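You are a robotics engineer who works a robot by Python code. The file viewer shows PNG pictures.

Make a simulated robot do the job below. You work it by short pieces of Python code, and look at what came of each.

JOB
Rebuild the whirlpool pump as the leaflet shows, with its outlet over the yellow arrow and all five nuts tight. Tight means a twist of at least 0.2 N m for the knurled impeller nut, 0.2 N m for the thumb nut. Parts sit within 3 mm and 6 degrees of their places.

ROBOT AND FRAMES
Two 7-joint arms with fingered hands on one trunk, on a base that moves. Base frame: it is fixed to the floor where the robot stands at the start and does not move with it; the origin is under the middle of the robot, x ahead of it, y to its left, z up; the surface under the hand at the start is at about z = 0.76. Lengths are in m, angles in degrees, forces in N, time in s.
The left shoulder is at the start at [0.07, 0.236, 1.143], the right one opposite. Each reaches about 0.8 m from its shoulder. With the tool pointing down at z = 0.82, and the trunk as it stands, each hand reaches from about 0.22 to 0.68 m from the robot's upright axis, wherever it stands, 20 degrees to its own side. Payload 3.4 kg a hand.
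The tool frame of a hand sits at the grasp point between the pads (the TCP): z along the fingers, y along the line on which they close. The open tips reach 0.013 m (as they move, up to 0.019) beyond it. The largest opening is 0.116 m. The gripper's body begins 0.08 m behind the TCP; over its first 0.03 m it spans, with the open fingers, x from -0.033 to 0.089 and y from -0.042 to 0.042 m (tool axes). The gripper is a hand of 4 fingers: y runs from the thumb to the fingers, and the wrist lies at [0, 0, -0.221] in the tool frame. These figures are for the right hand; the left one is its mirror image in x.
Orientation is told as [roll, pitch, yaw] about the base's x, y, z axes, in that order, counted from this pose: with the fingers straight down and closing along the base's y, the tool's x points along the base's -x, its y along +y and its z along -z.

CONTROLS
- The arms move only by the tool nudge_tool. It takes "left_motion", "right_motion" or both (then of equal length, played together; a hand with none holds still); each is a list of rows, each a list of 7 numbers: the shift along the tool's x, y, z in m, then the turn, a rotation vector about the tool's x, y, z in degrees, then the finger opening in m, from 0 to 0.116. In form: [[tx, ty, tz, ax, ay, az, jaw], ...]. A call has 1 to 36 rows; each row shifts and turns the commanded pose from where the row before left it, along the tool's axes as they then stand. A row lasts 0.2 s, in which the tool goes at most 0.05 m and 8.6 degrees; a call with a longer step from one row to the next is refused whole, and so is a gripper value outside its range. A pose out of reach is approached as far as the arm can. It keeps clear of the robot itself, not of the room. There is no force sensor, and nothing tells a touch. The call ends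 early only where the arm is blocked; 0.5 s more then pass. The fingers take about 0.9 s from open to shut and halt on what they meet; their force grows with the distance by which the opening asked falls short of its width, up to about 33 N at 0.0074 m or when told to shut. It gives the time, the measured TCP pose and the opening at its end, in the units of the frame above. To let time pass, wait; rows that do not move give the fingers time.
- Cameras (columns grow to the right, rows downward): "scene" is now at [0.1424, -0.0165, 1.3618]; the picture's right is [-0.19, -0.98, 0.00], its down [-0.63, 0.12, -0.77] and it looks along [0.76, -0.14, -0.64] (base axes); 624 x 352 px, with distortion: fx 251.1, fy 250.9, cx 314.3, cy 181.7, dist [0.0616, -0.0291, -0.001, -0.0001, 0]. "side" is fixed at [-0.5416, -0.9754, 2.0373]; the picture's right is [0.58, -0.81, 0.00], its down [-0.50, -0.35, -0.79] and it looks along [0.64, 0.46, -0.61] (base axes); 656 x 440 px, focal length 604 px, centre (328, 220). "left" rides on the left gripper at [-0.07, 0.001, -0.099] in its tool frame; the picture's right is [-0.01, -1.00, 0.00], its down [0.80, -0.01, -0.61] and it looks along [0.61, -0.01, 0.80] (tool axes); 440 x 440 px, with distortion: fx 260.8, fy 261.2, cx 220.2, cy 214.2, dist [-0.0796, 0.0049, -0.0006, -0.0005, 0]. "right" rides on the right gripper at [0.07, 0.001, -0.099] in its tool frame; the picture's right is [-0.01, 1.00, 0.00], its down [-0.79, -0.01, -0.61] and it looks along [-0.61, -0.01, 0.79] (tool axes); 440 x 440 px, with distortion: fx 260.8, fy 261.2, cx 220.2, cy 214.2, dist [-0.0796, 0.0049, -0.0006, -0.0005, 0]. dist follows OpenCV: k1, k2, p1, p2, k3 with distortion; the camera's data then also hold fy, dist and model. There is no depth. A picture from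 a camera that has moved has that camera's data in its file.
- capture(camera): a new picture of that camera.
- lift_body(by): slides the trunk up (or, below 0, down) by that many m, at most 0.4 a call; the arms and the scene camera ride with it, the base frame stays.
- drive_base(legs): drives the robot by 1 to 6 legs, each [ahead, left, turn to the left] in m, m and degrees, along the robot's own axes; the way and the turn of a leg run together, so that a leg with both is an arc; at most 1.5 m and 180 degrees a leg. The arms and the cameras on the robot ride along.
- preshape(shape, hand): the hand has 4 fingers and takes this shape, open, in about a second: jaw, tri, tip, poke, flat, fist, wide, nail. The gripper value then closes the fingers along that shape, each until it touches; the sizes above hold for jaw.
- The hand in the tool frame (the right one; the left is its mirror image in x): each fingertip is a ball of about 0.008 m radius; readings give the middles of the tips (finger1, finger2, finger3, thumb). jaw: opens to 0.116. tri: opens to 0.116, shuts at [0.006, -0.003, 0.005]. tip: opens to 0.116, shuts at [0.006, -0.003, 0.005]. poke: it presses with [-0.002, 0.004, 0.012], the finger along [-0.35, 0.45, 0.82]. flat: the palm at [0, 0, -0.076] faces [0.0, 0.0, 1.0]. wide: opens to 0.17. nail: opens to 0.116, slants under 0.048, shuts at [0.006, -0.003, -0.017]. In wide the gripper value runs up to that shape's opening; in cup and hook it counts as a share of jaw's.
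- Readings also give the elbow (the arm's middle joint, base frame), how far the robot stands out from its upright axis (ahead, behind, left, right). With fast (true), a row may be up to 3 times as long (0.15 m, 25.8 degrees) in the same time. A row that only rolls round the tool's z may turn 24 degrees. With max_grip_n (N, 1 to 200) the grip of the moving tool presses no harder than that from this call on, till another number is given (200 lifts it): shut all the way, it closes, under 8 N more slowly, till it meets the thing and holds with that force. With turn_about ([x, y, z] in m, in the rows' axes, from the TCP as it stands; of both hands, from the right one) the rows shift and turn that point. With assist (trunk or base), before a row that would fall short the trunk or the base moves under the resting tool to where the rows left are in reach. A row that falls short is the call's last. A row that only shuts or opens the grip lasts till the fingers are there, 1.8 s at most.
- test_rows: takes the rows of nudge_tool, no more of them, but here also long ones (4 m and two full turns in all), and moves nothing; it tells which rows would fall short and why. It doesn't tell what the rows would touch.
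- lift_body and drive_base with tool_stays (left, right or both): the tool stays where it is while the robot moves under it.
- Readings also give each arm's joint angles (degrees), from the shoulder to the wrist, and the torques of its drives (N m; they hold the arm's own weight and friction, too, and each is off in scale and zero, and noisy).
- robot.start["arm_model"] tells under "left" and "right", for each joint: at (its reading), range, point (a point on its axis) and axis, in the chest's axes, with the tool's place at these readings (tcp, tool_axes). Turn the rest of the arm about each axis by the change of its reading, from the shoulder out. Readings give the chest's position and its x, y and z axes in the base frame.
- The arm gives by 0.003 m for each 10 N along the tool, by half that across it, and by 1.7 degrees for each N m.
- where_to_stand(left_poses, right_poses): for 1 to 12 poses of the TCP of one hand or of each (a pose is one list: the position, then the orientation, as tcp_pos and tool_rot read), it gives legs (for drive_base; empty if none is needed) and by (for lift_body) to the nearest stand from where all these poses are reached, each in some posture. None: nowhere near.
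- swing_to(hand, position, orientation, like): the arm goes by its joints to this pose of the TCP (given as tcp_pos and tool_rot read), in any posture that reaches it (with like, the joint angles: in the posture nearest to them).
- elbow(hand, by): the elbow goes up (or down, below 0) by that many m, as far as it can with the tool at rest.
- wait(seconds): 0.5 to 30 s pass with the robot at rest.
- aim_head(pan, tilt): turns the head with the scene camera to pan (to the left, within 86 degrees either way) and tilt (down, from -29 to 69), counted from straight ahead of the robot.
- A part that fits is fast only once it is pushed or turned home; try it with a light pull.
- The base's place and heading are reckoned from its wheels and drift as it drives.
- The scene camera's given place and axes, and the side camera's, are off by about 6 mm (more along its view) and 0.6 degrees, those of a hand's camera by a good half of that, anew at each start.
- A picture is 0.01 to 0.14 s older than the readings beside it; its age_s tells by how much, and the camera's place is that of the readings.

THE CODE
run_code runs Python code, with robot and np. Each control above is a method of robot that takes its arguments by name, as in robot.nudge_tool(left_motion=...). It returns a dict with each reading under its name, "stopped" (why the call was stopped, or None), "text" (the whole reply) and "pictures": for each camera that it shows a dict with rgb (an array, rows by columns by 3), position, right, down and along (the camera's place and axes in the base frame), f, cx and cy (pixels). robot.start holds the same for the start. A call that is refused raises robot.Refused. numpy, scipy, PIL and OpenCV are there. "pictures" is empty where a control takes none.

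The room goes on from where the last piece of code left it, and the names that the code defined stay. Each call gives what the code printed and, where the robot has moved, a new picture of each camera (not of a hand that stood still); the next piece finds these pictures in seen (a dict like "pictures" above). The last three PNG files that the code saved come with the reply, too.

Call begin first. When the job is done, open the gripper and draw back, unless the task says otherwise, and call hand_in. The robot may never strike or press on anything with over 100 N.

Request:
begin()

```text
The code runs in /workdir/runs/start0.
time_s: 0.0
left_tcp_pos: [0.4229, 0.2217, 1.0782]
left_tool_rot: [0.1, 0.1, 0.0]
left_opening: 0.1159
left_shape: jaw
left_fingertips: [[-0.0192, 0.0658, 0.0051], [0.0186, 0.0658, 0.0053], [0.0193, -0.0656, 0.0042], [-0.0186, -0.0653, 0.0054]]
left_joint angles: [93.5, 53.1, -65.2, 108.7, -78.4, 115.2, -31.3]
left_joint torques: [9.57, 0.42, 5.4, 0.19, -0.04, -0.1, -0.06]
left_elbow: [0.2542, 0.4372, 1.1657]
right_tcp_pos: [0.4971, -0.1893, 1.0505]
right_tool_rot: [0.0, 0.2, 0.0]
right_opening: 0.116
right_shape: jaw
right_fingertips: [[0.0196, 0.0664, 0.0052], [-0.0191, 0.0665, 0.0048], [-0.0189, -0.0658, 0.0046], [0.0188, -0.0662, 0.0048]]
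right_joint angles: [87.1, 38.7, -62.9, 91.3, -92.0, 115.3, 141.6]
right_joint torques: [14.0, -0.39, 5.48, -0.8, 0.0, 0.12, -0.24]
right_elbow: [0.2988, -0.3862, 1.1465]
trunk travel left (down, up): [-0.65, 0.29]
robot x, y, heading: [-0.0011, 0.0009, 0.3]
stands out: [0.546, 0.263, 0.512, 0.463]
chest position: [0.0034, 0.0008, 1.1428]
chest axes: [[1.0, 0.0, -0.0029], [0.0, 1.0, -0.0002], [0.0029, 0.0002, 1.0]]
head pan, tilt: [-10.8, 39.5]
at 0 s; pictures: scene, right, left, side
```

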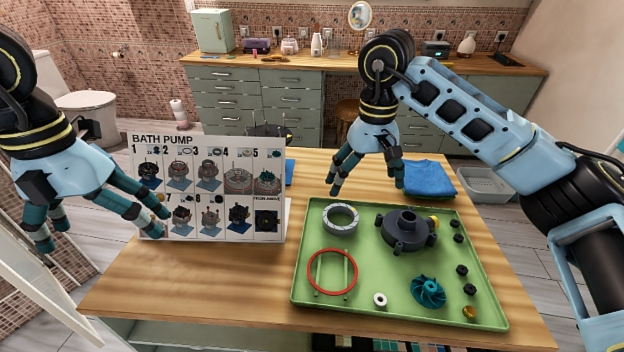

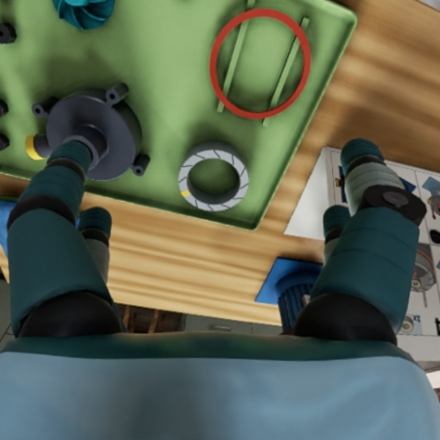

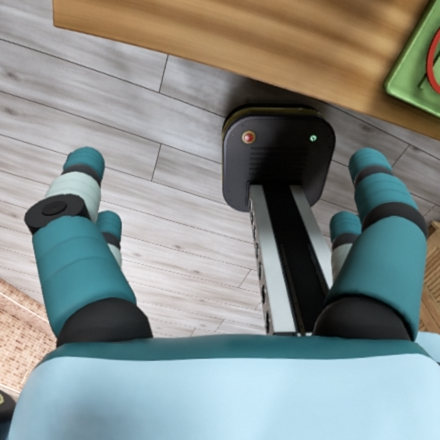

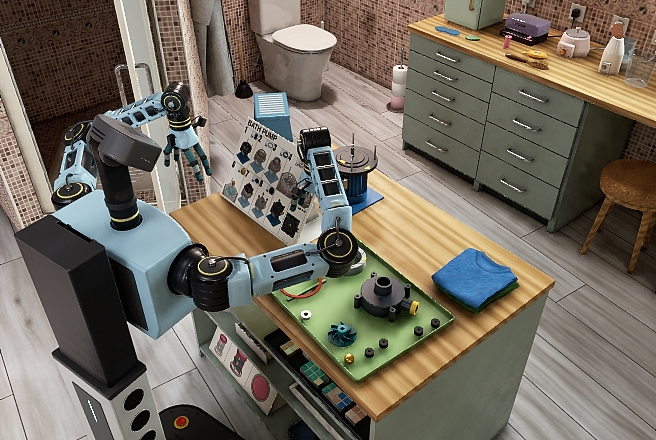

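```python
import cv2, json
from PIL import Image
s=robot.start
print(s.keys())
print(s['arm_model'])
for k,p in s['pictures'].items():
    print(k,{a:(b if a!='rgb' else b.shape) for a,b in p.items()})
def crop(p,box,scale,name):
    rgb=p['rgb'] if isinstance(p,dict) else p
    im=Image.fromarray(rgb).crop(box)
    im=im.resize((int(im.width*scale),int(im.height*scale)),Image.LANCZOS)
    im.save(name)
crop(s['pictures']['scene'],(110,115,310,255),6,'a.png')
crop(s['pictures']['scene'],(280,180,520,340),5,'b.png')
crop(s['pictures']['side'],(200,90,480,400),4,'c.png')
```

```text
dict_keys(['stopped', 'text', 'time_s', 'left_tcp_pos', 'left_tool_rot', 'left_opening', 'left_shape', 'left_fingertips', 'left_joint angles', 'left_joint torques', 'left_elbow', 'right_tcp_pos', 'right_tool_rot', 'right_opening', 'right_shape', 'right_fingertips', 'right_joint angles', 'right_joint torques', 'right_elbow', 'trunk travel left (down, up)', 'robot x, y, heading', 'stands out', 'chest position', 'chest axes', 'head pan, tilt', 'pictures', 'arm_model'])
{'left': {'at': [93.54, 53.1, -65.23, 108.68, -78.4, 115.2, -31.35], 'range': [[-66.0, 170.0], [-23.0, 147.0], [-147.0, 147.0], [2.0, 144.0], [-164.0, 164.0], [-115.0, 115.0], [-172.0, 172.0]], 'point': [[0.0666, 0.169, 0.0003], [0.0666, 0.2359, 0.0003], [0.1158, 0.3015, 0.0035], [0.2505, 0.4389, 0.0243], [0.3187, 0.3806, 0.0712], [0.4155, 0.2211, 0.1595], [0.4157, 0.2211, 0.1045]], 'axis': [[0.0, -1.0, -0.0002], [-0.0647, -0.0002, 0.9979], [-0.5992, -0.7996, -0.039], [0.393, -0.2514, -0.8845], [-0.4687, 0.7728, -0.4279], [0.854, 0.5203, 0.0042], [-0.0049, -0.0001, 1.0]], 'slides': [False, False, False, False, False, False, False], 'tcp': [0.4165, 0.2211, -0.0619], 'tool_axes': [[-1.0, -0.0001, -0.0049], [-0.0001, 1.0, 0.0001], [0.0049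, 0.0001, -1.0]]}, 'right': {'at': [87.06, 38.7, -62.87, 91.34, -92.0, 115.25, 141.61], 'range': [[-66.0, 170.0], [-23.0, 147.0], [-147.0, 147.0], [2.0, 144.0], [-164.0, 164.0], [-115.0, 115.0], [-172.0, 172.0]], 'point': [[0.0666, -0.1694, 0.0003], [0.0666, -0.2363, 0.0002], [0.1306, -0.2876, -0.0029], [0.2964, -0.3874, 0.0022], [0.3735, -0.336, 0.0431], [0.4889, -0.1897, 0.1317], [0.4892, -0.1897, 0.0767]], 'axis': [[0.0, -1.0, -0.0002], [-0.0484, 0.0002, -0.9988], [0.7795, -0.6253, -0.0379], [-0.2417, -0.356, 0.9027], [0.5595, 0.7089, 0.4295], [-0.7839, 0.6209, -0.0037], [0.0049, 0.0001, -1.0]], 'slides': [False, False, False, False, False, False, False], 'tcp': [0.49, -0.1897, -0.0897], 'tool_axes': [[-1.0, -0.0001, -0.0049], [-0.0001, 1.0, 0.0001], [0.0049, 0.0001, -1.0]]}}
scene {'position': array([ 0.1424, -0.0165,  1.3618]), 'right': array([-1.868e-01, -9.824e-01,  7.000e-04]), 'down': array([-0.6266,  0.1186, -0.7703]), 'along': array([ 0.7566, -0.1443, -0.6377]), 'f': 251.1, 'cx': 314.3, 'cy': 181.7, 'fy': 250.9, 'dist': array([ 0.0616, -0.0291, -0.001 , -0.0001,  0.    ]), 'model': 'radial', 'age_s': 0.031, 'rgb': (352, 624, 3)}
right {'position': array([ 0.4258, -0.1883,  1.1495]), 'right': array([9.5e-03, 1.0e+00, 6.0e-04]), 'down': array([ 0.7957, -0.0079,  0.6057]), 'along': array([ 0.6057, -0.0052, -0.7957]), 'f': 260.8, 'cx': 220.2, 'cy': 214.2, 'fy': 261.2, 'dist': array([-0.0796,  0.0049, -0.0006, -0.0005,  0.    ]), 'model': 'radial', 'age_s': 0.026, 'rgb': (440, 440, 3)}
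left {'position': array([0.4917, 0.2234, 1.1787]), 'right': array([ 8.9e-03, -1.0e+00,  3.0e-04]), 'down': array([-0.7945, -0.0068,  0.6072]), 'along': array([-0.6071, -0.0057, -0.7946]), 'f': 260.8, 'cx': 220.2, 'cy': 214.2, 'fy': 261.2, 'dist': array([-0.0796,  0.0049, -0.0006, -0.0005,  0.    ]), 'model': 'radial', 'age_s': 0.022, 'rgb': (440, 440, 3)}
side {'position': array([-0.5416, -0.9754,  2.0373]), 'right': array([ 0.5815, -0.8135,  0.    ]), 'down': array([-0.4964, -0.3548, -0.7923]), 'along': array([ 0.6446,  0.4607, -0.6101]), 'f': 604.4, 'cx': 328.0, 'cy': 220.0, 'age_s': 0.041, 'rgb': (440, 656, 3)}
at 0 s; pictures: a.png, b.png, c.png
```

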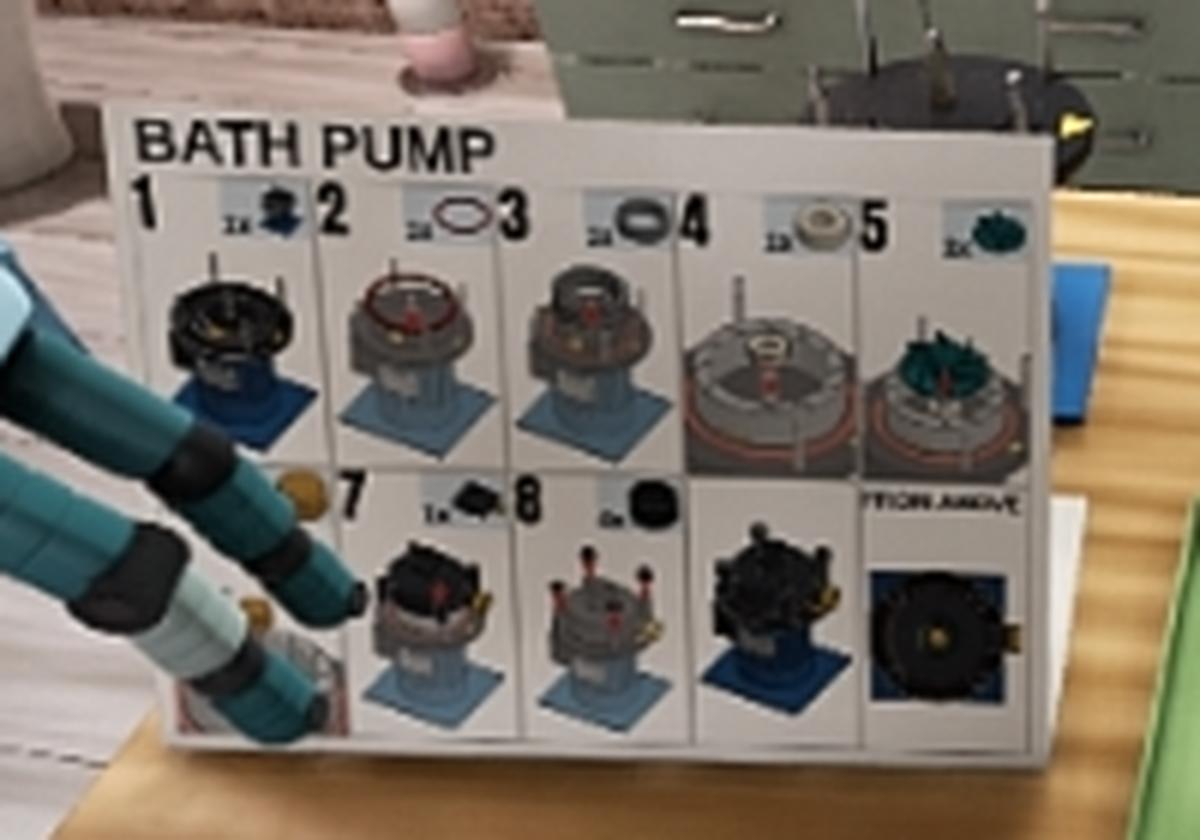

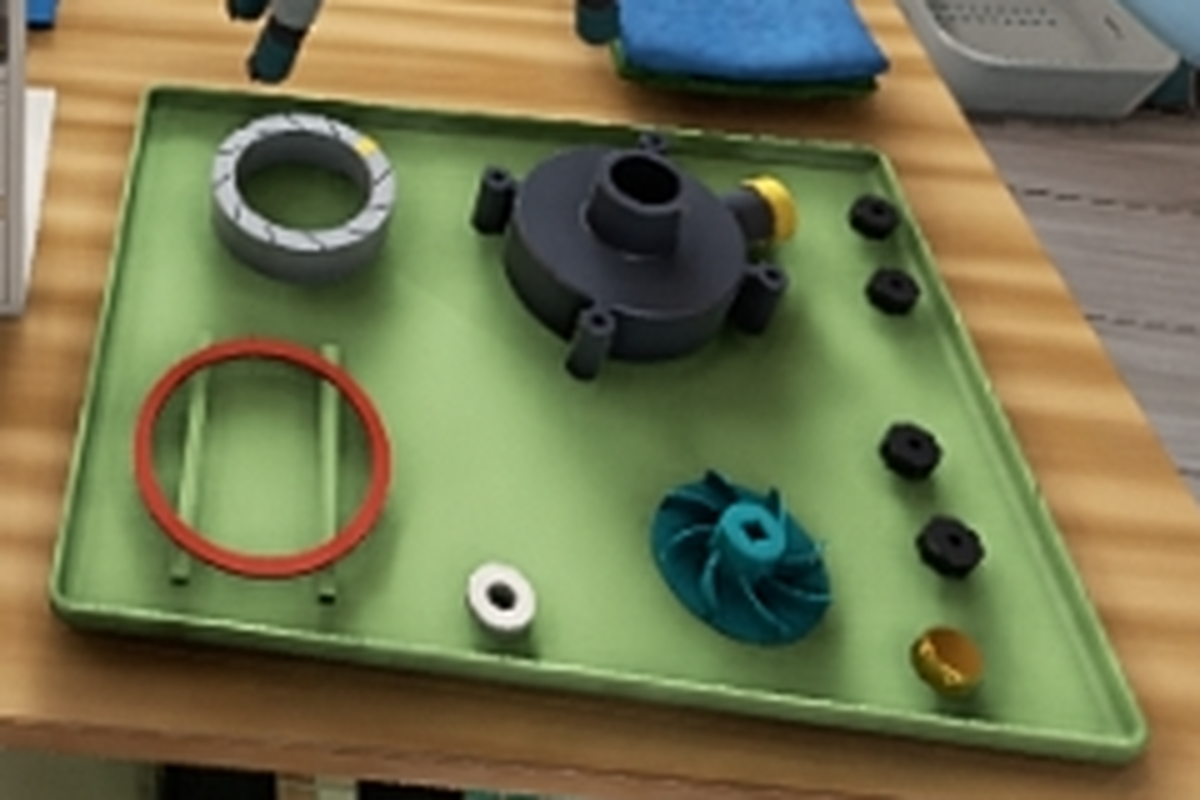

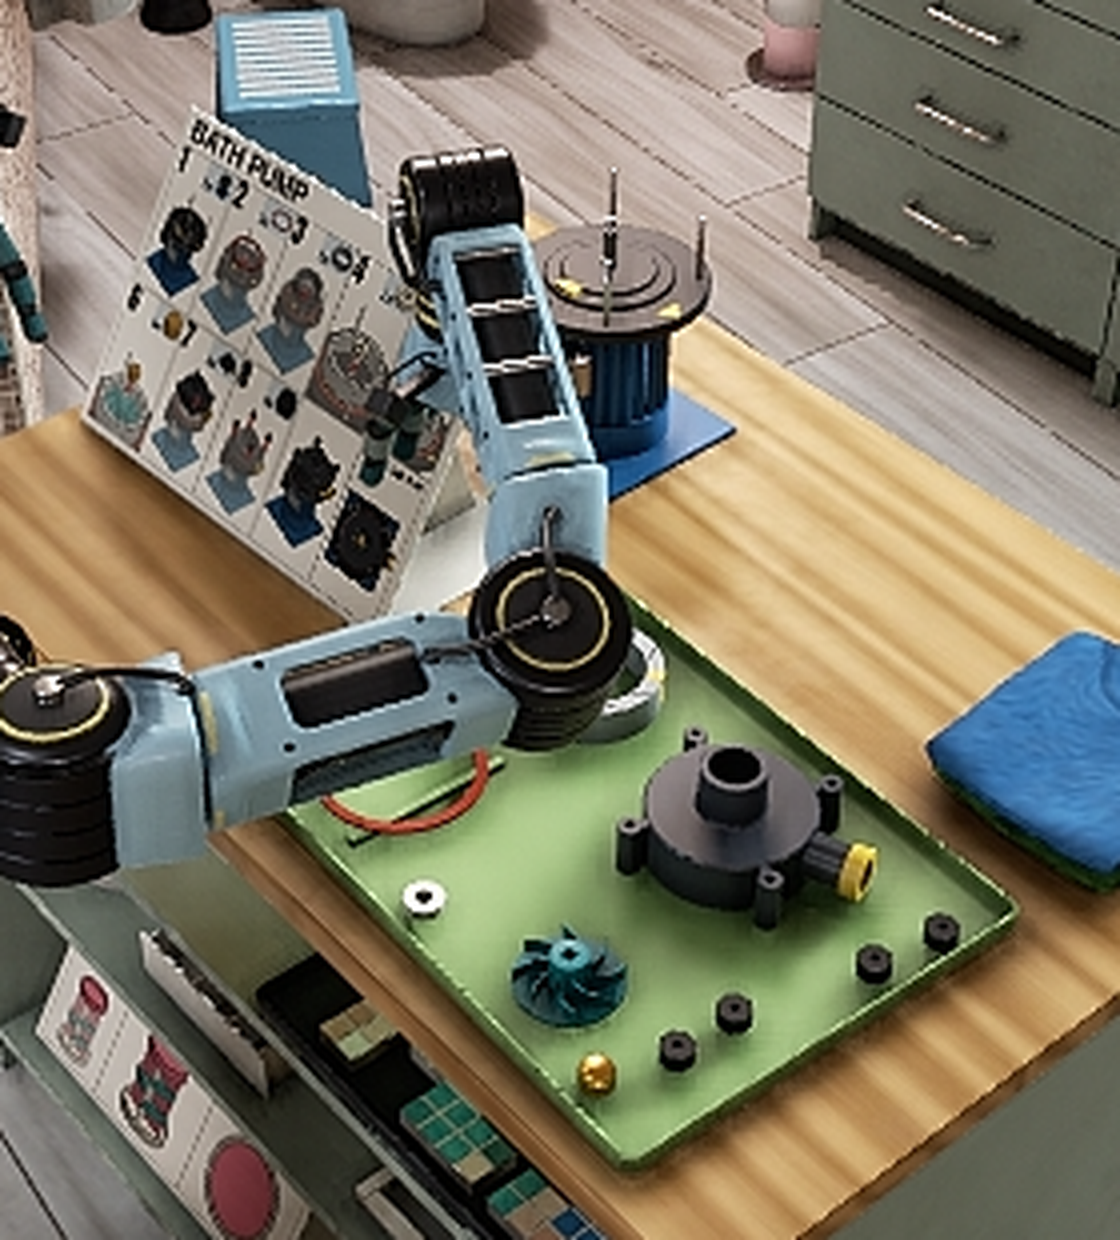

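```python
from scipy.spatial.transform import Rotation as Rot
import time
np.set_printoptions(precision=4,suppress=True,linewidth=160)
R0=np.diag([-1.,1,-1])
def rpy2R(rpy): return Rot.from_euler('xyz',rpy,degrees=True).as_matrix()@R0
def R2rpy(R): return Rot.from_matrix(R@R0).as_euler('xyz',degrees=True)
def Kd(p):
    K=np.array([[p['f'],0,p['cx']],[0,p.get('fy',p['f']),p['cy']],[0,0,1.]])
    return K,np.array(p.get('dist',np.zeros(5)),float)
def camR(p):
    M=np.array([p['right'],p['down'],p['along']],float).T
    u,_,v=np.linalg.svd(M); return u@v
def ray(p,uv):
    K,d=Kd(p)
    uv=np.array(uv,float).reshape(-1,1,2)
    n=cv2.undistortPointsIter(uv,K,d,None,None,(3,50,1e-9)).reshape(-1,2)
    v=np.c_[n,np.ones(len(n))]@camR(p).T
    v/=np.linalg.norm(v,axis=1)[:,None]
    return v if len(v)>1 else v[0]
def onz(p,uv,z):
    v=ray(p,uv); o=np.array(p['position'])
    t=(z-o[2])/v[...,2]
    return o+v*np.asarray(t)[...,None]
def proj(p,X):
    K,d=Kd(p); X=np.array(X,float).reshape(-1,3)
    Xc=(X-p['position'])@camR(p)
    uv,_=cv2.projectPoints(Xc,np.zeros(3),np.zeros(3),K,d)
    uv=uv.reshape(-1,2); return uv if len(uv)>1 else uv[0]
def tri(obs):
    A=np.zeros((3,3));b=np.zeros(3)
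    for p,uv in obs:
        v=ray(p,uv);M=np.eye(3)-np.outer(v,v);A+=M;b+=M@p['position']
    X=np.linalg.solve(A,b)
    return X,[np.round(proj(p,X)-uv,1).tolist() for p,uv in obs]
S=s['pictures']
sc=lambda x,y:(280+x/5-.5,180+y/5-.5)
sa=lambda x,y:(110+x/6-.5,115+y/6-.5)
sd=lambda x,y:(200+x/4-.5,90+y/4-.5)
for n,a,b in [('seal',sc(502,596),sd(424,897)),('imp',sc(755,529),sd(570,948)),('brass',sc(947,655),sd(596,1070)),('n1',sc(953,541),sd(678,1044)),('n2',sc(914,444),sd(735,1007)),('n3',sc(898,286),sd(875,958)),('n4',sc(878,212),sd(941,927)),('cover',sc(644,179),sd(735,765)),('trayc',sc(1140,745),sd(628,1160)),('trayc2',sc(880,150),sd(1015,908)),('leafTL',sa(104,106),sd(196,108)),('leafBL',sa(170,745),sd(82,420)),('leafBR',sa(1045,765),sd(372,632)),('arrow',sa(1075,125),sd(670,311)),('stud',sa(1014,76),sd(610,262))]:
    print(n,*tri([(S['scene'],a),(S['side'],b)]))
for n,uv in dict(tl=(78,310),tr=(557,351),far=(440,155),far2=(290,146),lf=(137,234)).items(): print(n,onz(S['scene'],uv,0.76))
```

```text
seal [ 0.3966 -0.2224  0.7713] [[0.0, -1.9], [-1.0, 1.0]]
imp [ 0.399  -0.3453  0.7919] [[-0.2, -2.7], [-1.5, 1.6]]
brass [ 0.3381 -0.4092  0.7704] [[-0.3, -2.3], [-1.3, 1.3]]
n1 [ 0.384  -0.4438  0.7752] [[-0.3, -2.4], [-1.3, 1.5]]
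n2 [ 0.4334 -0.4583  0.7752] [[-0.3, -2.2], [-1.2, 1.5]]
n3 [ 0.5268 -0.5143  0.7743] [[-0.3, -2.2], [-1.3, 1.9]]
n4 [ 0.5799 -0.5379  0.7736] [[-0.3, -2.1], [-1.1, 1.9]]
cover [ 0.5761 -0.3677  0.8393] [[-0.2, -2.0], [-1.0, 1.7]]
trayc [ 0.2905 -0.466   0.7694] [[-0.4, -2.5], [-1.3, 1.3]]
trayc2 [ 0.6277 -0.5719  0.7725] [[-0.3, -1.9], [-1.0, 1.9]]
leafTL [0.8602 0.3727 1.0165] [[-0.8, -0.7], [0.2, 0.7]]
leafBL [0.6965 0.3956 0.7632] [[0.1, -0.7], [-0.3, 0.5]]
leafBR [ 0.5994 -0.0149  0.7743] [[0.1, -2.2], [-1.1, 1.5]]
arrow [ 0.9457 -0.0746  0.9212] [[-0.6, -1.6], [-0.2, 1.7]]
stud [ 0.9037 -0.0401  0.9779] [[-0.7, -1.8], [-0.1, 1.8]]
tl [0.5054 0.4613 0.76  ]
tr [ 0.2317 -0.5373  0.76  ]
far [ 0.9315 -0.7103  0.76  ]
far2 [ 1.1259 -0.092   0.76  ]
lf [0.7156 0.4052 0.76  ]
at 0 s; pictures: none, as the robot has not moved
```

```python
ST=dict(s)
def upd(r):
    ST.update({k:v for k,v in r.items() if k!='pictures'})
    if r.get('stopped'): print('STOPPED:',r['stopped'])
    return r
def pose(h): return np.array(ST[h+'_tcp_pos'],float), rpy2R(ST[h+'_tool_rot'])
def show(h=None):
    for hh in ([h] if h else ['left','right']):
        print(hh,ST[hh+'_tcp_pos'],ST[hh+'_tool_rot'],'open',ST[hh+'_opening'],ST[hh+'_shape'],'q',ST[hh+'_joint angles'])
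    print('base',ST['robot x, y, heading'],'chest z',ST['chest position'][2],'t',ST['time_s'])
def cap(c):
    r=robot.capture(camera=c); upd(r); return r['pictures'][c]
t0=time.time()
V={}
for i,(pan,tilt) in enumerate([(-65,35),(55,35),(0,15)]):
    r=upd(robot.aim_head(pan=pan,tilt=tilt))
    p=r['pictures'].get('scene') or cap('scene')
    V[i]=p
    crop(p,(0,0,624,352),2,f'v{i}.png')
    print(time.time()-t0, ST['time_s'], list(r['pictures']))
print(r['text'])
```

```text
4.495618104934692 1.6 []
9.28550100326538 4.0 []
13.661890506744385 5.7 []
time_s: 5.7
left_tcp_pos: [0.4232, 0.2214, 1.078]
left_tool_rot: [0.1, 0.1, 0.0]
left_opening: 0.1159
left_shape: jaw
left_fingertips: [[-0.0192, 0.0658, 0.0051], [0.0186, 0.0658, 0.0053], [0.0193, -0.0656, 0.0042], [-0.0186, -0.0653, 0.0054]]
left_joint angles: [93.5, 53.0, -65.3, 108.6, -78.4, 115.2, -31.3]
left_joint torques: [9.71, 0.14, 5.22, 0.01, -0.05, -0.11, -0.05]
left_elbow: [0.2542, 0.4372, 1.1657]
right_tcp_pos: [0.4974, -0.1895, 1.0503]
right_tool_rot: [0.0, 0.2, 0.0]
right_opening: 0.116
right_shape: jaw
right_fingertips: [[0.0196, 0.0664, 0.0052], [-0.0191, 0.0665, 0.0048], [-0.0189, -0.0658, 0.0046], [0.0188, -0.0662, 0.0048]]
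right_joint angles: [87.1, 38.7, -62.9, 91.2, -92.0, 115.3, 141.5]
right_joint torques: [14.05, -1.01, 5.59, -1.09, 0.02, 0.14, -0.22]
right_elbow: [0.2988, -0.3862, 1.1465]
trunk travel left (down, up): [-0.65, 0.29]
robot x, y, heading: [-0.0011, 0.0009, 0.3]
stands out: [0.547, 0.263, 0.512, 0.463]
chest position: [0.0034, 0.0008, 1.1428]
chest axes: [[1.0, 0.0, -0.003], [0.0, 1.0, -0.0002], [0.003, 0.0002, 1.0]]
head pan, tilt: [0.0, 15.0]
at 6 s; pictures: scene, side, v0.png, v1.png, v2.png
```

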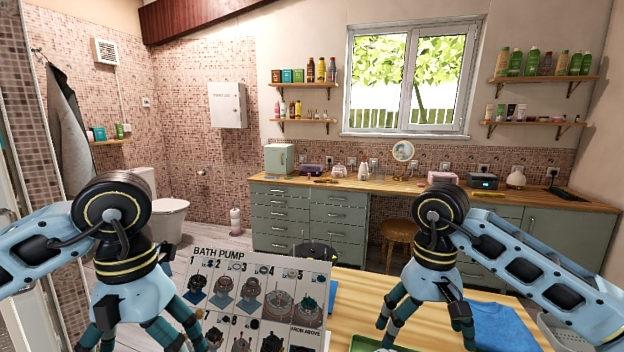

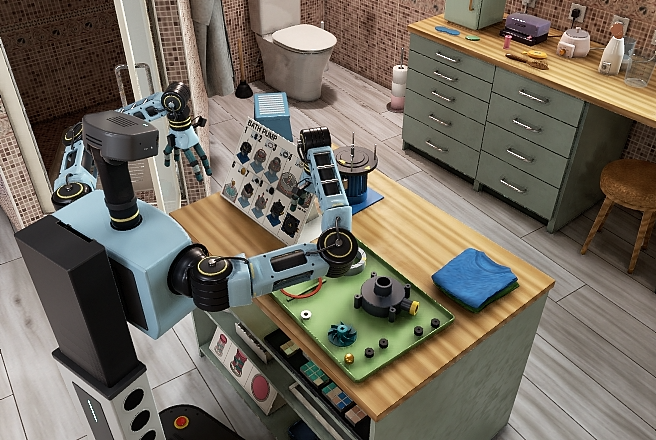

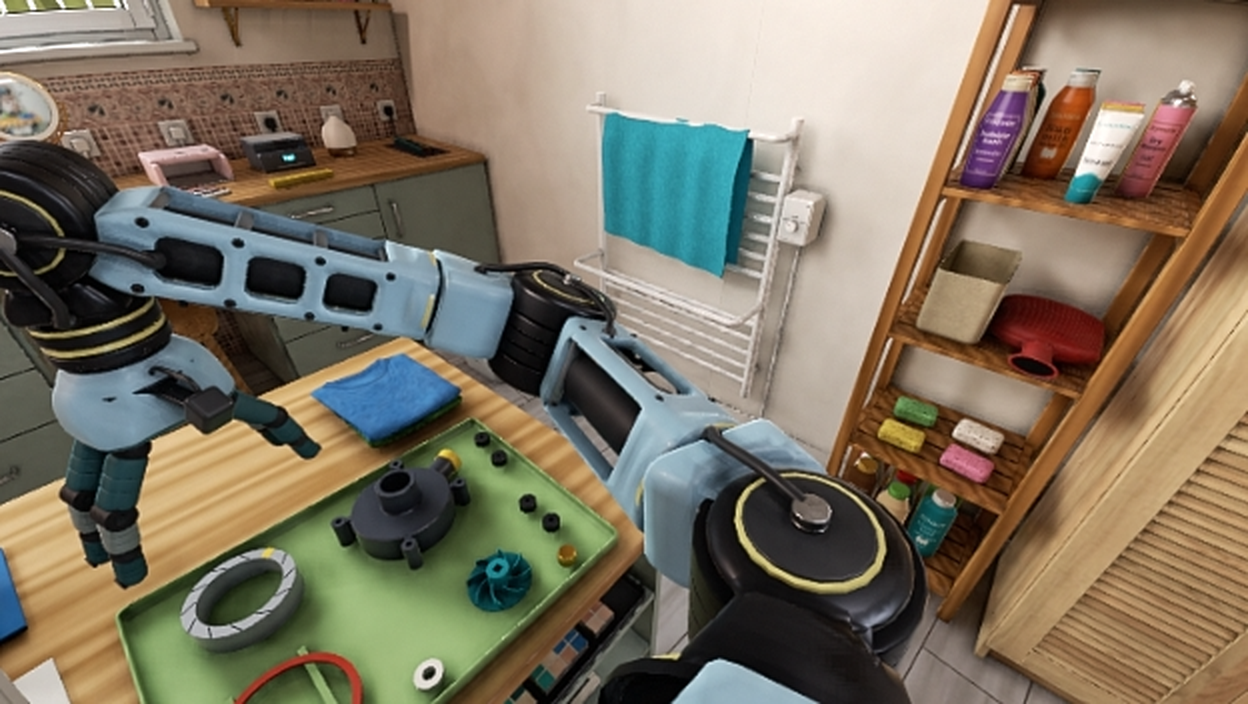

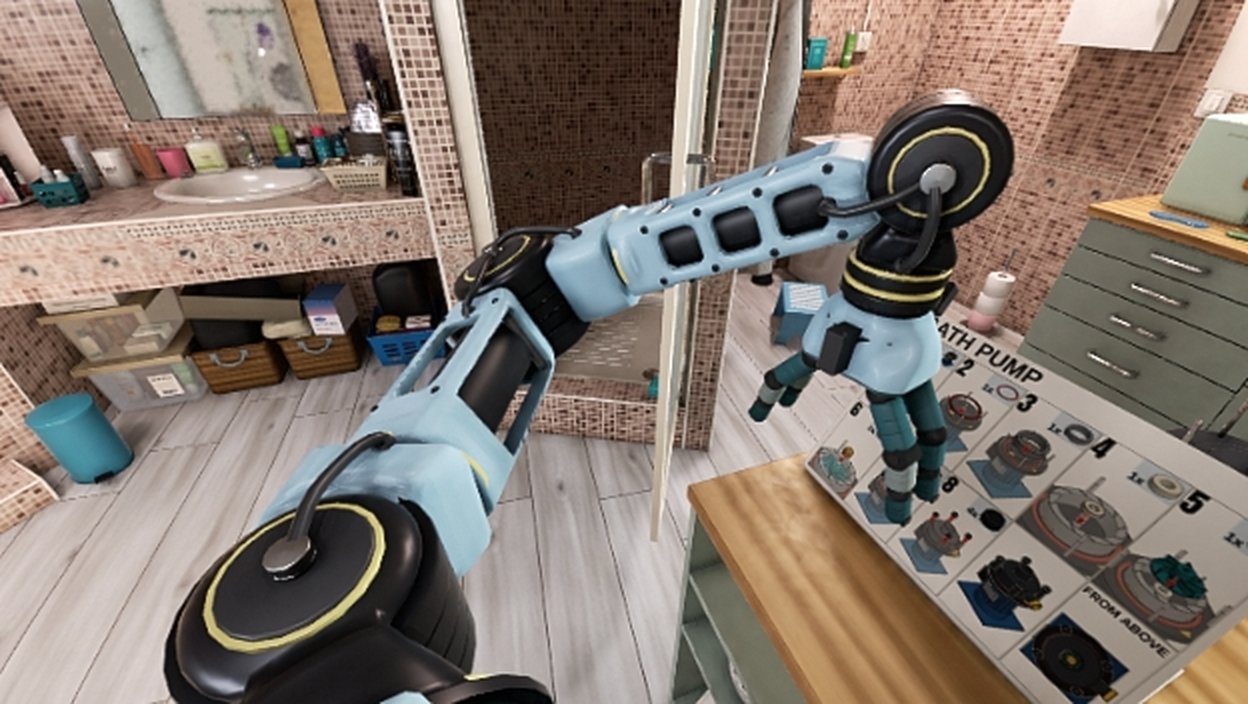

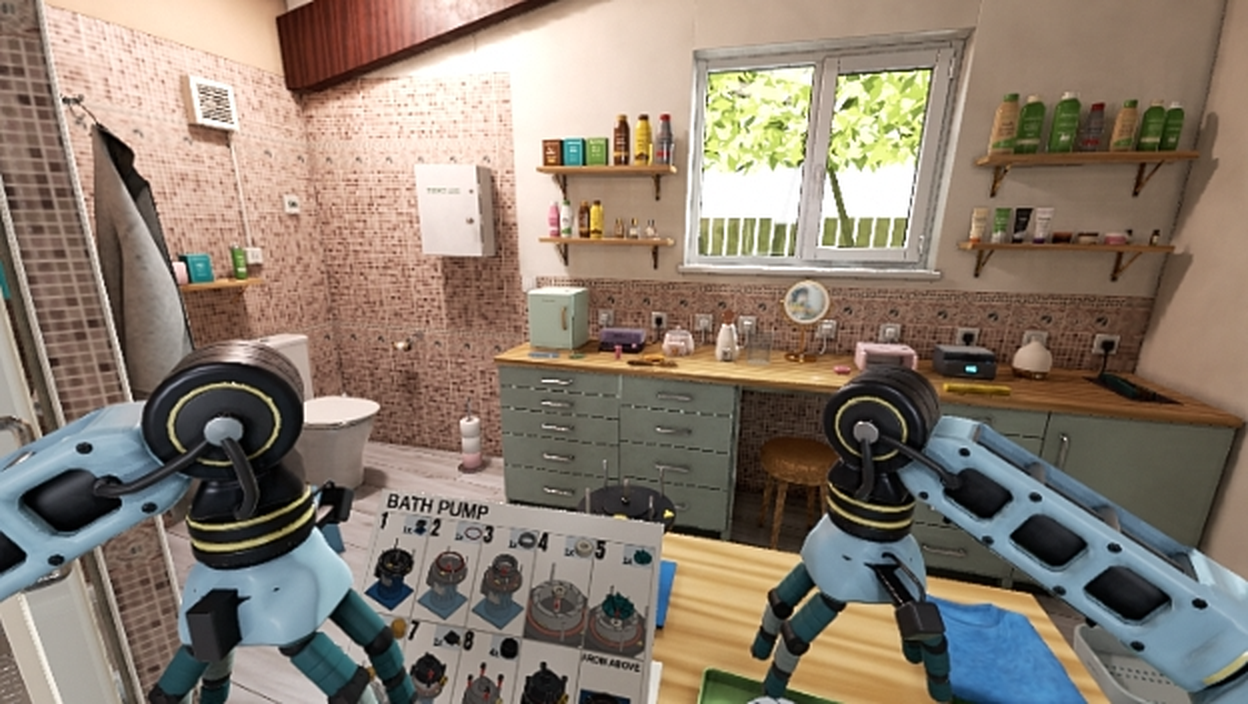

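```python
a=onz(S['scene'],(78,310),0.76); b=onz(S['scene'],(557,351),0.76)
c=onz(S['side'],(377,416),0.76); d=onz(S['side'],(555,281),0.76); e=onz(S['side'],(169,213),0.76)
print(c,d,e, np.degrees(np.arctan2(*(d-c)[1::-1])), np.degrees(np.arctan2(*(e-c)[1::-1])))
TH=np.radians(-16.0)
U=np.array([np.cos(TH),np.sin(TH),0]);Vv=np.array([-np.sin(TH),np.cos(TH),0])
def uv_(X): X=np.asarray(X); return np.array([X@U,X@Vv,X[2]])
def xy_(u,v,z=0): return u*U+v*Vv+np.array([0,0,z])
for n,X in dict(c=c,d=d,e=e).items(): print(n,uv_(X))
h=lambda x,y:(x/2-.5,y/2-.5)
for n,(p,uv,z) in dict(cabL=(S['side'],(403,147),0),cabR=(S['side'],(551,232),0),stool1=(S['side'],(582,252),0),stool2=(S['side'],(630,271),0),
   step=(S['side'],(272,106),0.3),wallR=(V[0],h(763,420),0),wallR2=(V[0],h(830,462),0),ladder=(V[0],h(945,617),0),ward=(V[0],h(980,652),0),cabtopR=(V[0],h(485,158),0.8),
   door=(V[1],h(655,540),0),shower=(V[1],h(710,449),0),basket1=(S['scene'],(456,170),0.15),basket2=(S['scene'],(470,203),0.0),basket3=(S['scene'],(505,203),0.0),basket4=(S['scene'],(493,168),0.15),cab2=(S['scene'],(445,157),0),stool3=(S['scene'],(338,146),0)).items():
    print(n,uv_(onz(p,uv,z)))
print(robot.where_to_stand(right_poses=[[0.98,0.01,1.0,0,0,0],[0.98,0.01,0.93,0,0,0]]))
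```

```text
[ 0.2403 -0.5634  0.76  ] [ 0.963  -0.7545  0.76  ] [0.5155 0.4675 0.76  ] -14.81319280625852 75.05091290924693
c [ 0.3862 -0.4753  0.76  ]
d [ 1.1336 -0.4598  0.76  ]
e [0.3667 0.5914 0.76  ]
cabL [2.2655 1.2936 0.    ]
cabR [2.268  0.1555 0.    ]
stool1 [ 2.253  -0.0435  0.    ]
stool2 [ 2.3121 -0.2757  0.    ]
step [1.6021 1.8104 0.3   ]
wallR [ 0.7231 -1.5885  0.    ]
wallR2 [ 0.4245 -1.5422 -0.    ]
ladder [-0.0425 -1.19    0.    ]
ward [-0.1338 -1.1497  0.    ]
cabtopR [ 2.2274 -1.4707  0.8   ]
door [0.477  1.0078 0.    ]
shower [0.8221 1.3126 0.    ]
basket1 [ 1.8452 -0.9434  0.15  ]
basket2 [ 1.6346 -1.0268  0.    ]
basket3 [ 1.6592 -1.2832 -0.    ]
basket4 [ 1.897  -1.2359  0.15  ]
cab2 [ 2.2593 -1.0299  0.    ]
stool3 [ 2.3734 -0.0169  0.    ]
{'stopped': None, 'text': 'legs: [[1.05, 0.6, 0.0]]\nby: 0.0', 'legs': [[1.05, 0.6, 0.0]], 'by': 0.0, 'pictures': {}}
at 6 s; pictures: scene, side
```

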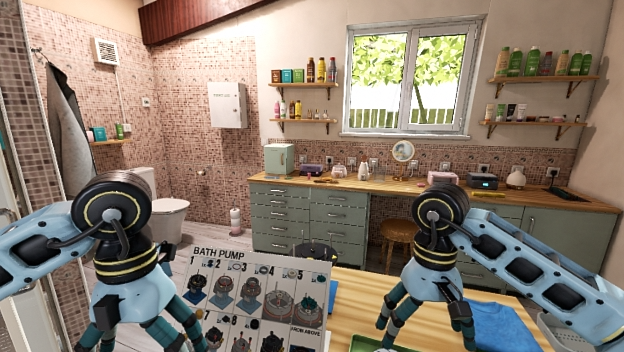

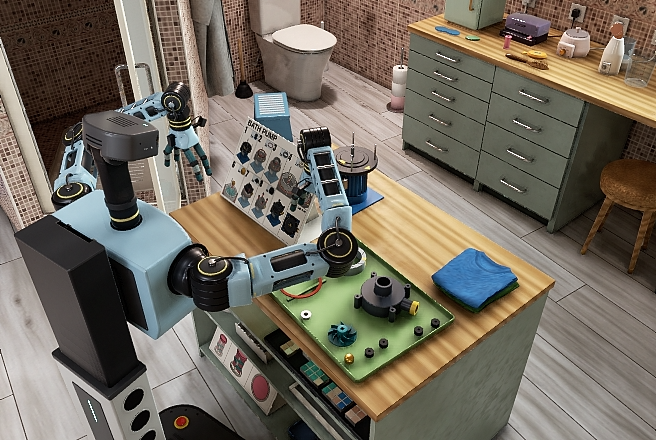

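```python
TH=np.radians(-15.0)
U=np.array([np.cos(TH),np.sin(TH),0]);Vv=np.array([-np.sin(TH),np.cos(TH),0])
JAW={'left':0.116,'right':0.116}
def mkrows(p0,Ra,p1,Rb,jaw,step=0.03,astep=7.0,n=None):
    p0=np.array(p0,float);p1=np.array(p1,float)
    rv=Rot.from_matrix(Ra.T@Rb).as_rotvec()
    ang=np.degrees(np.linalg.norm(rv))
    if n is None: n=int(max(1,np.ceil(np.linalg.norm(p1-p0)/step-1e-6),np.ceil(ang/astep-1e-6)))
    rows=[];R=Ra.copy();dR=Rot.from_rotvec(rv/n).as_matrix()
    for i in range(n):
        rows.append([*(R.T@(p1-p0)/n),*np.degrees(rv/n),jaw]);R=R@dR
    return [[float(x) for x in r] for r in rows]
PIC={}
def nudge(h,rows,**kw):
    r=None
    for i in range(0,len(rows),36):
        r=robot.nudge_tool(**{h+'_motion':rows[i:i+36]},**kw);upd(r)
        PIC.update(r['pictures'])
        if r.get('stopped'): break
    return r
def move(h,p=None,R=None,jaw=None,step=0.03,astep=7.0,test=False,**kw):
    p0,Ra=pose(h)
    if p is None:p=p0
    if R is None:R=Ra
    R=np.array(R,float)
    if R.shape==(3,):R=rpy2R(R)
    if jaw is not None and not test: JAW[h]=jaw
    rows=mkrows(p0,Ra,p,R,JAW[h],step,astep)
    if test: return robot.test_rows(**{h+'_motion':rows})['text']
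    r=nudge(h,rows,**kw)
    p1,Rb=pose(h)
    e=p1-np.array(p); ea=np.degrees(np.linalg.norm(Rot.from_matrix(R.T@Rb).as_rotvec()))
    if np.linalg.norm(e)>0.003 or ea>1.5: print('move err',h,e,round(ea,1))
    return r
print(robot.test_rows(left_motion=[[0,0,0,0,0,-170,0.116]])['text'])
print(robot.test_rows(left_motion=[[0,0,0,0,0,170,0.116]])['text'])
```

```text
every row is in reach
left fingertips at the last pose, as now bent (base frame): [[0.392, 0.16, 1.074], [0.429, 0.153, 1.074], [0.452, 0.283, 1.074], [0.414, 0.29, 1.074]]
left hand would fall short: row 1 (row 1: joint 6, 7 at its end (1 is at the shoulder); short by 0.001 m and 30.0 degrees; another posture of the arm reaches the last pose; with assist the robot looks for a place from which the rows are in reach)
left fingertips at the last pose, as now bent (base frame): [[0.414, 0.153, 1.074], [0.452, 0.16, 1.074], [0.429, 0.29, 1.074], [0.392, 0.283, 1.074]]
at 6 s; pictures: scene, side
```

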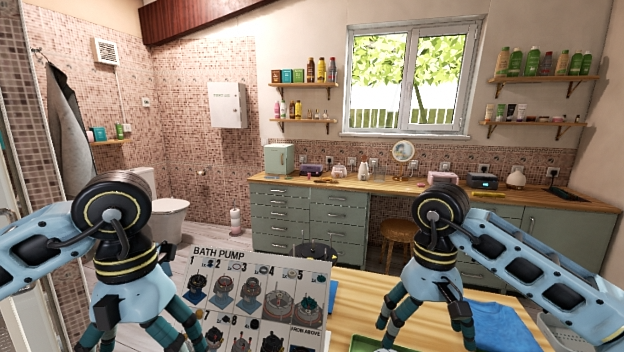

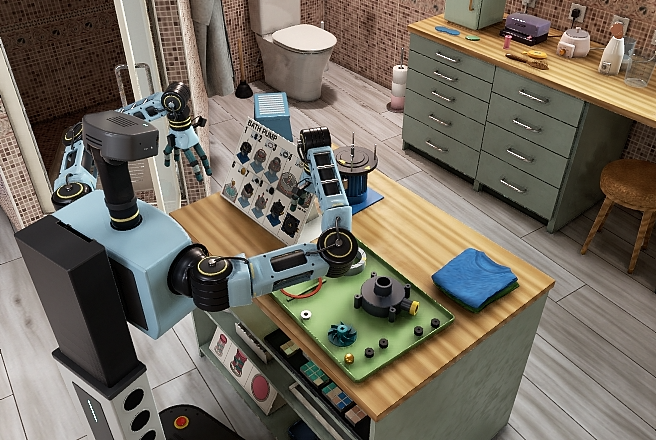

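```python
def Rd(yaw,tilt=0,h='right'):
    return rpy2R([0,0,yaw])@Rot.from_euler('y',tilt if h=='left' else -tilt,degrees=True).as_matrix()
t0=time.time()
nudge('left',[[0,0,0,0,0,-165/8,0.116]]*8)
show('left');print(time.time()-t0)
LC=np.array([0.73,0.18,0.89]); LN=-0.84*U+np.array([0,0,0.545])
tgt=LC+0.11*LN+0.09*Vv+np.array([0,0,-0.01])
print(move('left',tgt,Rd(165,28,'left'),test=True))
move('left',tgt,Rd(165,28,'left'))
show();print(time.time()-t0)
def up(p,name,scale=2.5,rot=True):
    im=Image.fromarray(p['rgb']); im=im.resize((int(im.width*scale),int(im.height*scale)),Image.LANCZOS)
    if rot: im=im.rotate(180)
    im.save(name)
print(list(PIC))
up(cap('left'),'a.png')
```

```text
left [0.421, 0.2214, 1.0791] [0.1, 0.1, 165.0] open 0.1159 jaw q [116.6, 55.9, -92.2, 109.0, -69.3, 103.5, 130.3]
base [-0.0011, 0.0009, 0.3] chest z 1.142 t 8.5
2.811103343963623
every row is in reach
left fingertips at the last pose, as now bent (base frame): [[0.633, 0.231, 0.926], [0.666, 0.222, 0.944], [0.7, 0.35, 0.944], [0.668, 0.358, 0.927]]
move err left [-0.0015 -0.0009 -0.003 ] 0.4
left [0.6625, 0.2899, 0.937] [0.1, 27.6, 165.1] open 0.1159 jaw q [93.1, 48.2, -96.5, 73.8, -92.4, 59.3, 102.0]
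right [0.4972, -0.1894, 1.0504] [0.0, 0.2, 0.0] open 0.116 jaw q [86.9, 38.8, -62.9, 91.5, -92.1, 115.1, 141.6]
base [-0.0011, 0.0009, 0.3] chest z 1.1454 t 11.0
5.3891754150390625
[]
at 11 s; pictures: scene, left, side, a.png
```

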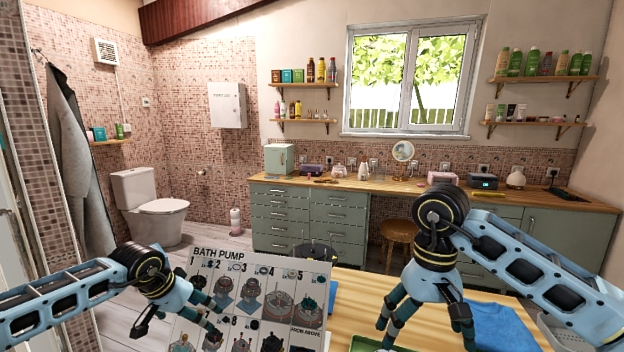

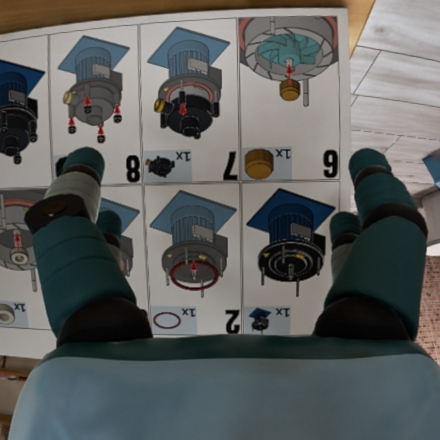

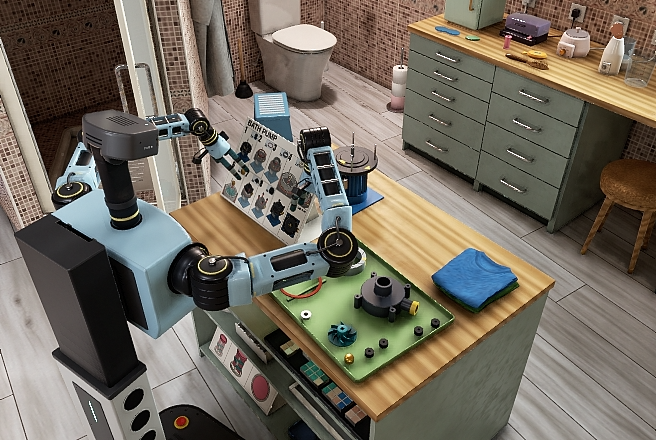

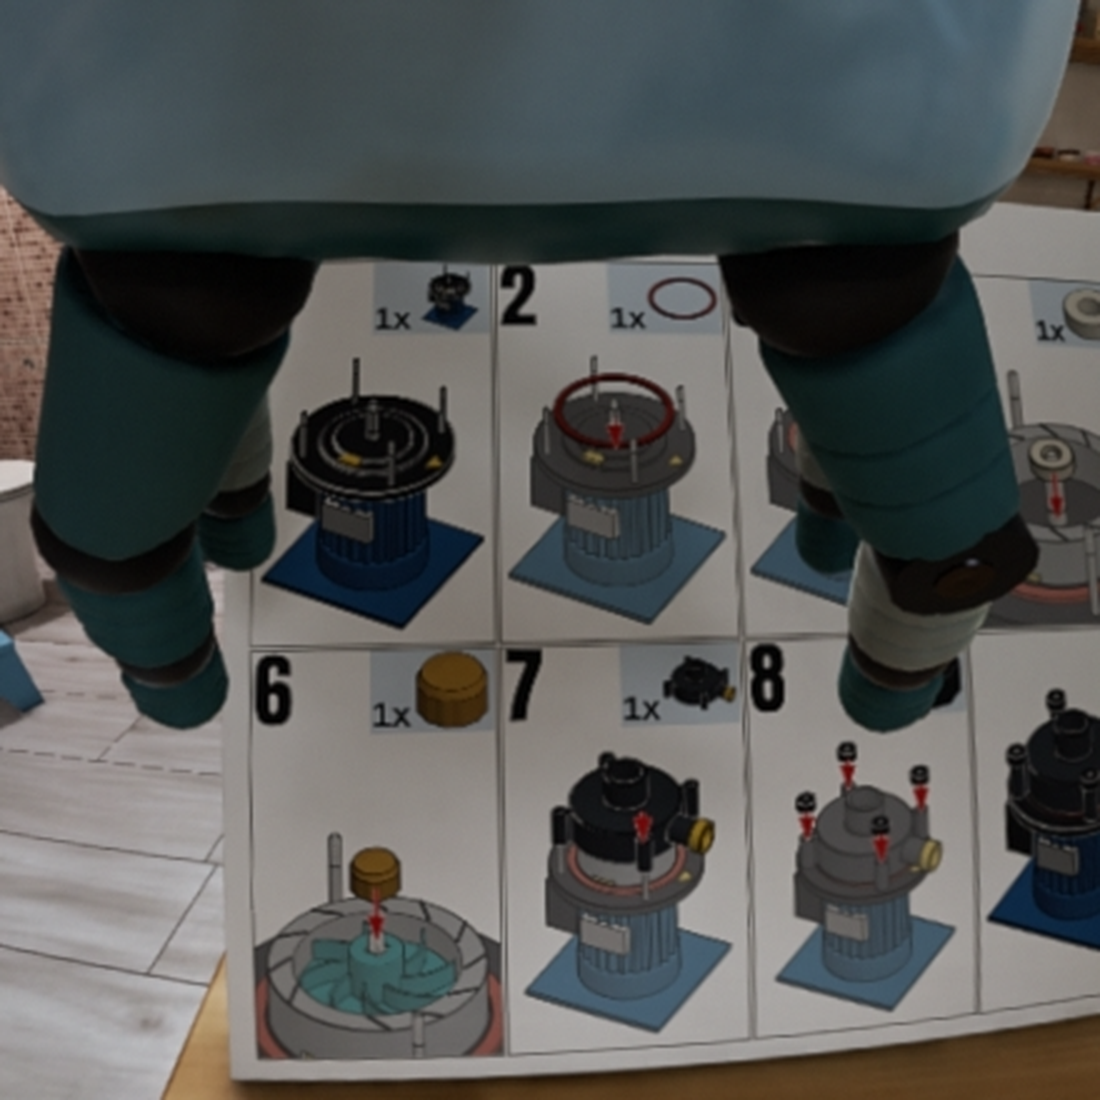

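```python
LU=0.545*U+np.array([0,0,0.84])
def bright(p,box,scale,name,rot=True,gain=1.0,gam=0.7):
    rgb=p['rgb'].astype(float)/255
    rgb=(np.clip(rgb*gain,0,1)**gam*255).astype(np.uint8)
    im=Image.fromarray(rgb).crop(box)
    im=im.resize((int(im.width*scale),int(im.height*scale)),Image.LANCZOS)
    if rot: im=im.rotate(180)
    im.save(name)
move('left',LC+0.085*LN-0.01*Vv+0.04*LU,Rd(165,28,'left'))
L1=cap('left'); bright(L1,(90,60,350,340),4,'a.png')
move('left',LC+0.085*LN-0.125*Vv+0.04*LU,Rd(165,28,'left'))
L2=cap('left'); bright(L2,(90,60,350,340),4,'b.png')
move('left',LC+0.085*LN-0.125*Vv-0.06*LU,Rd(165,28,'left'))
L3=cap('left'); bright(L3,(90,60,350,340),4,'c.png')
show('left')
```

```text
move err left [ 0.0032  0.     -0.0016] 0.3
left [0.5945, 0.0858, 0.8866] [-0.1, 28.2, 165.0] open 0.1159 jaw q [92.9, 31.5, -105.0, 92.1, -111.4, 57.9, 144.3]
base [-0.0011, 0.0009, 0.3] chest z 1.1483 t 15.4
at 15 s; pictures: scene, left, side, a.png, b.png, c.png
```

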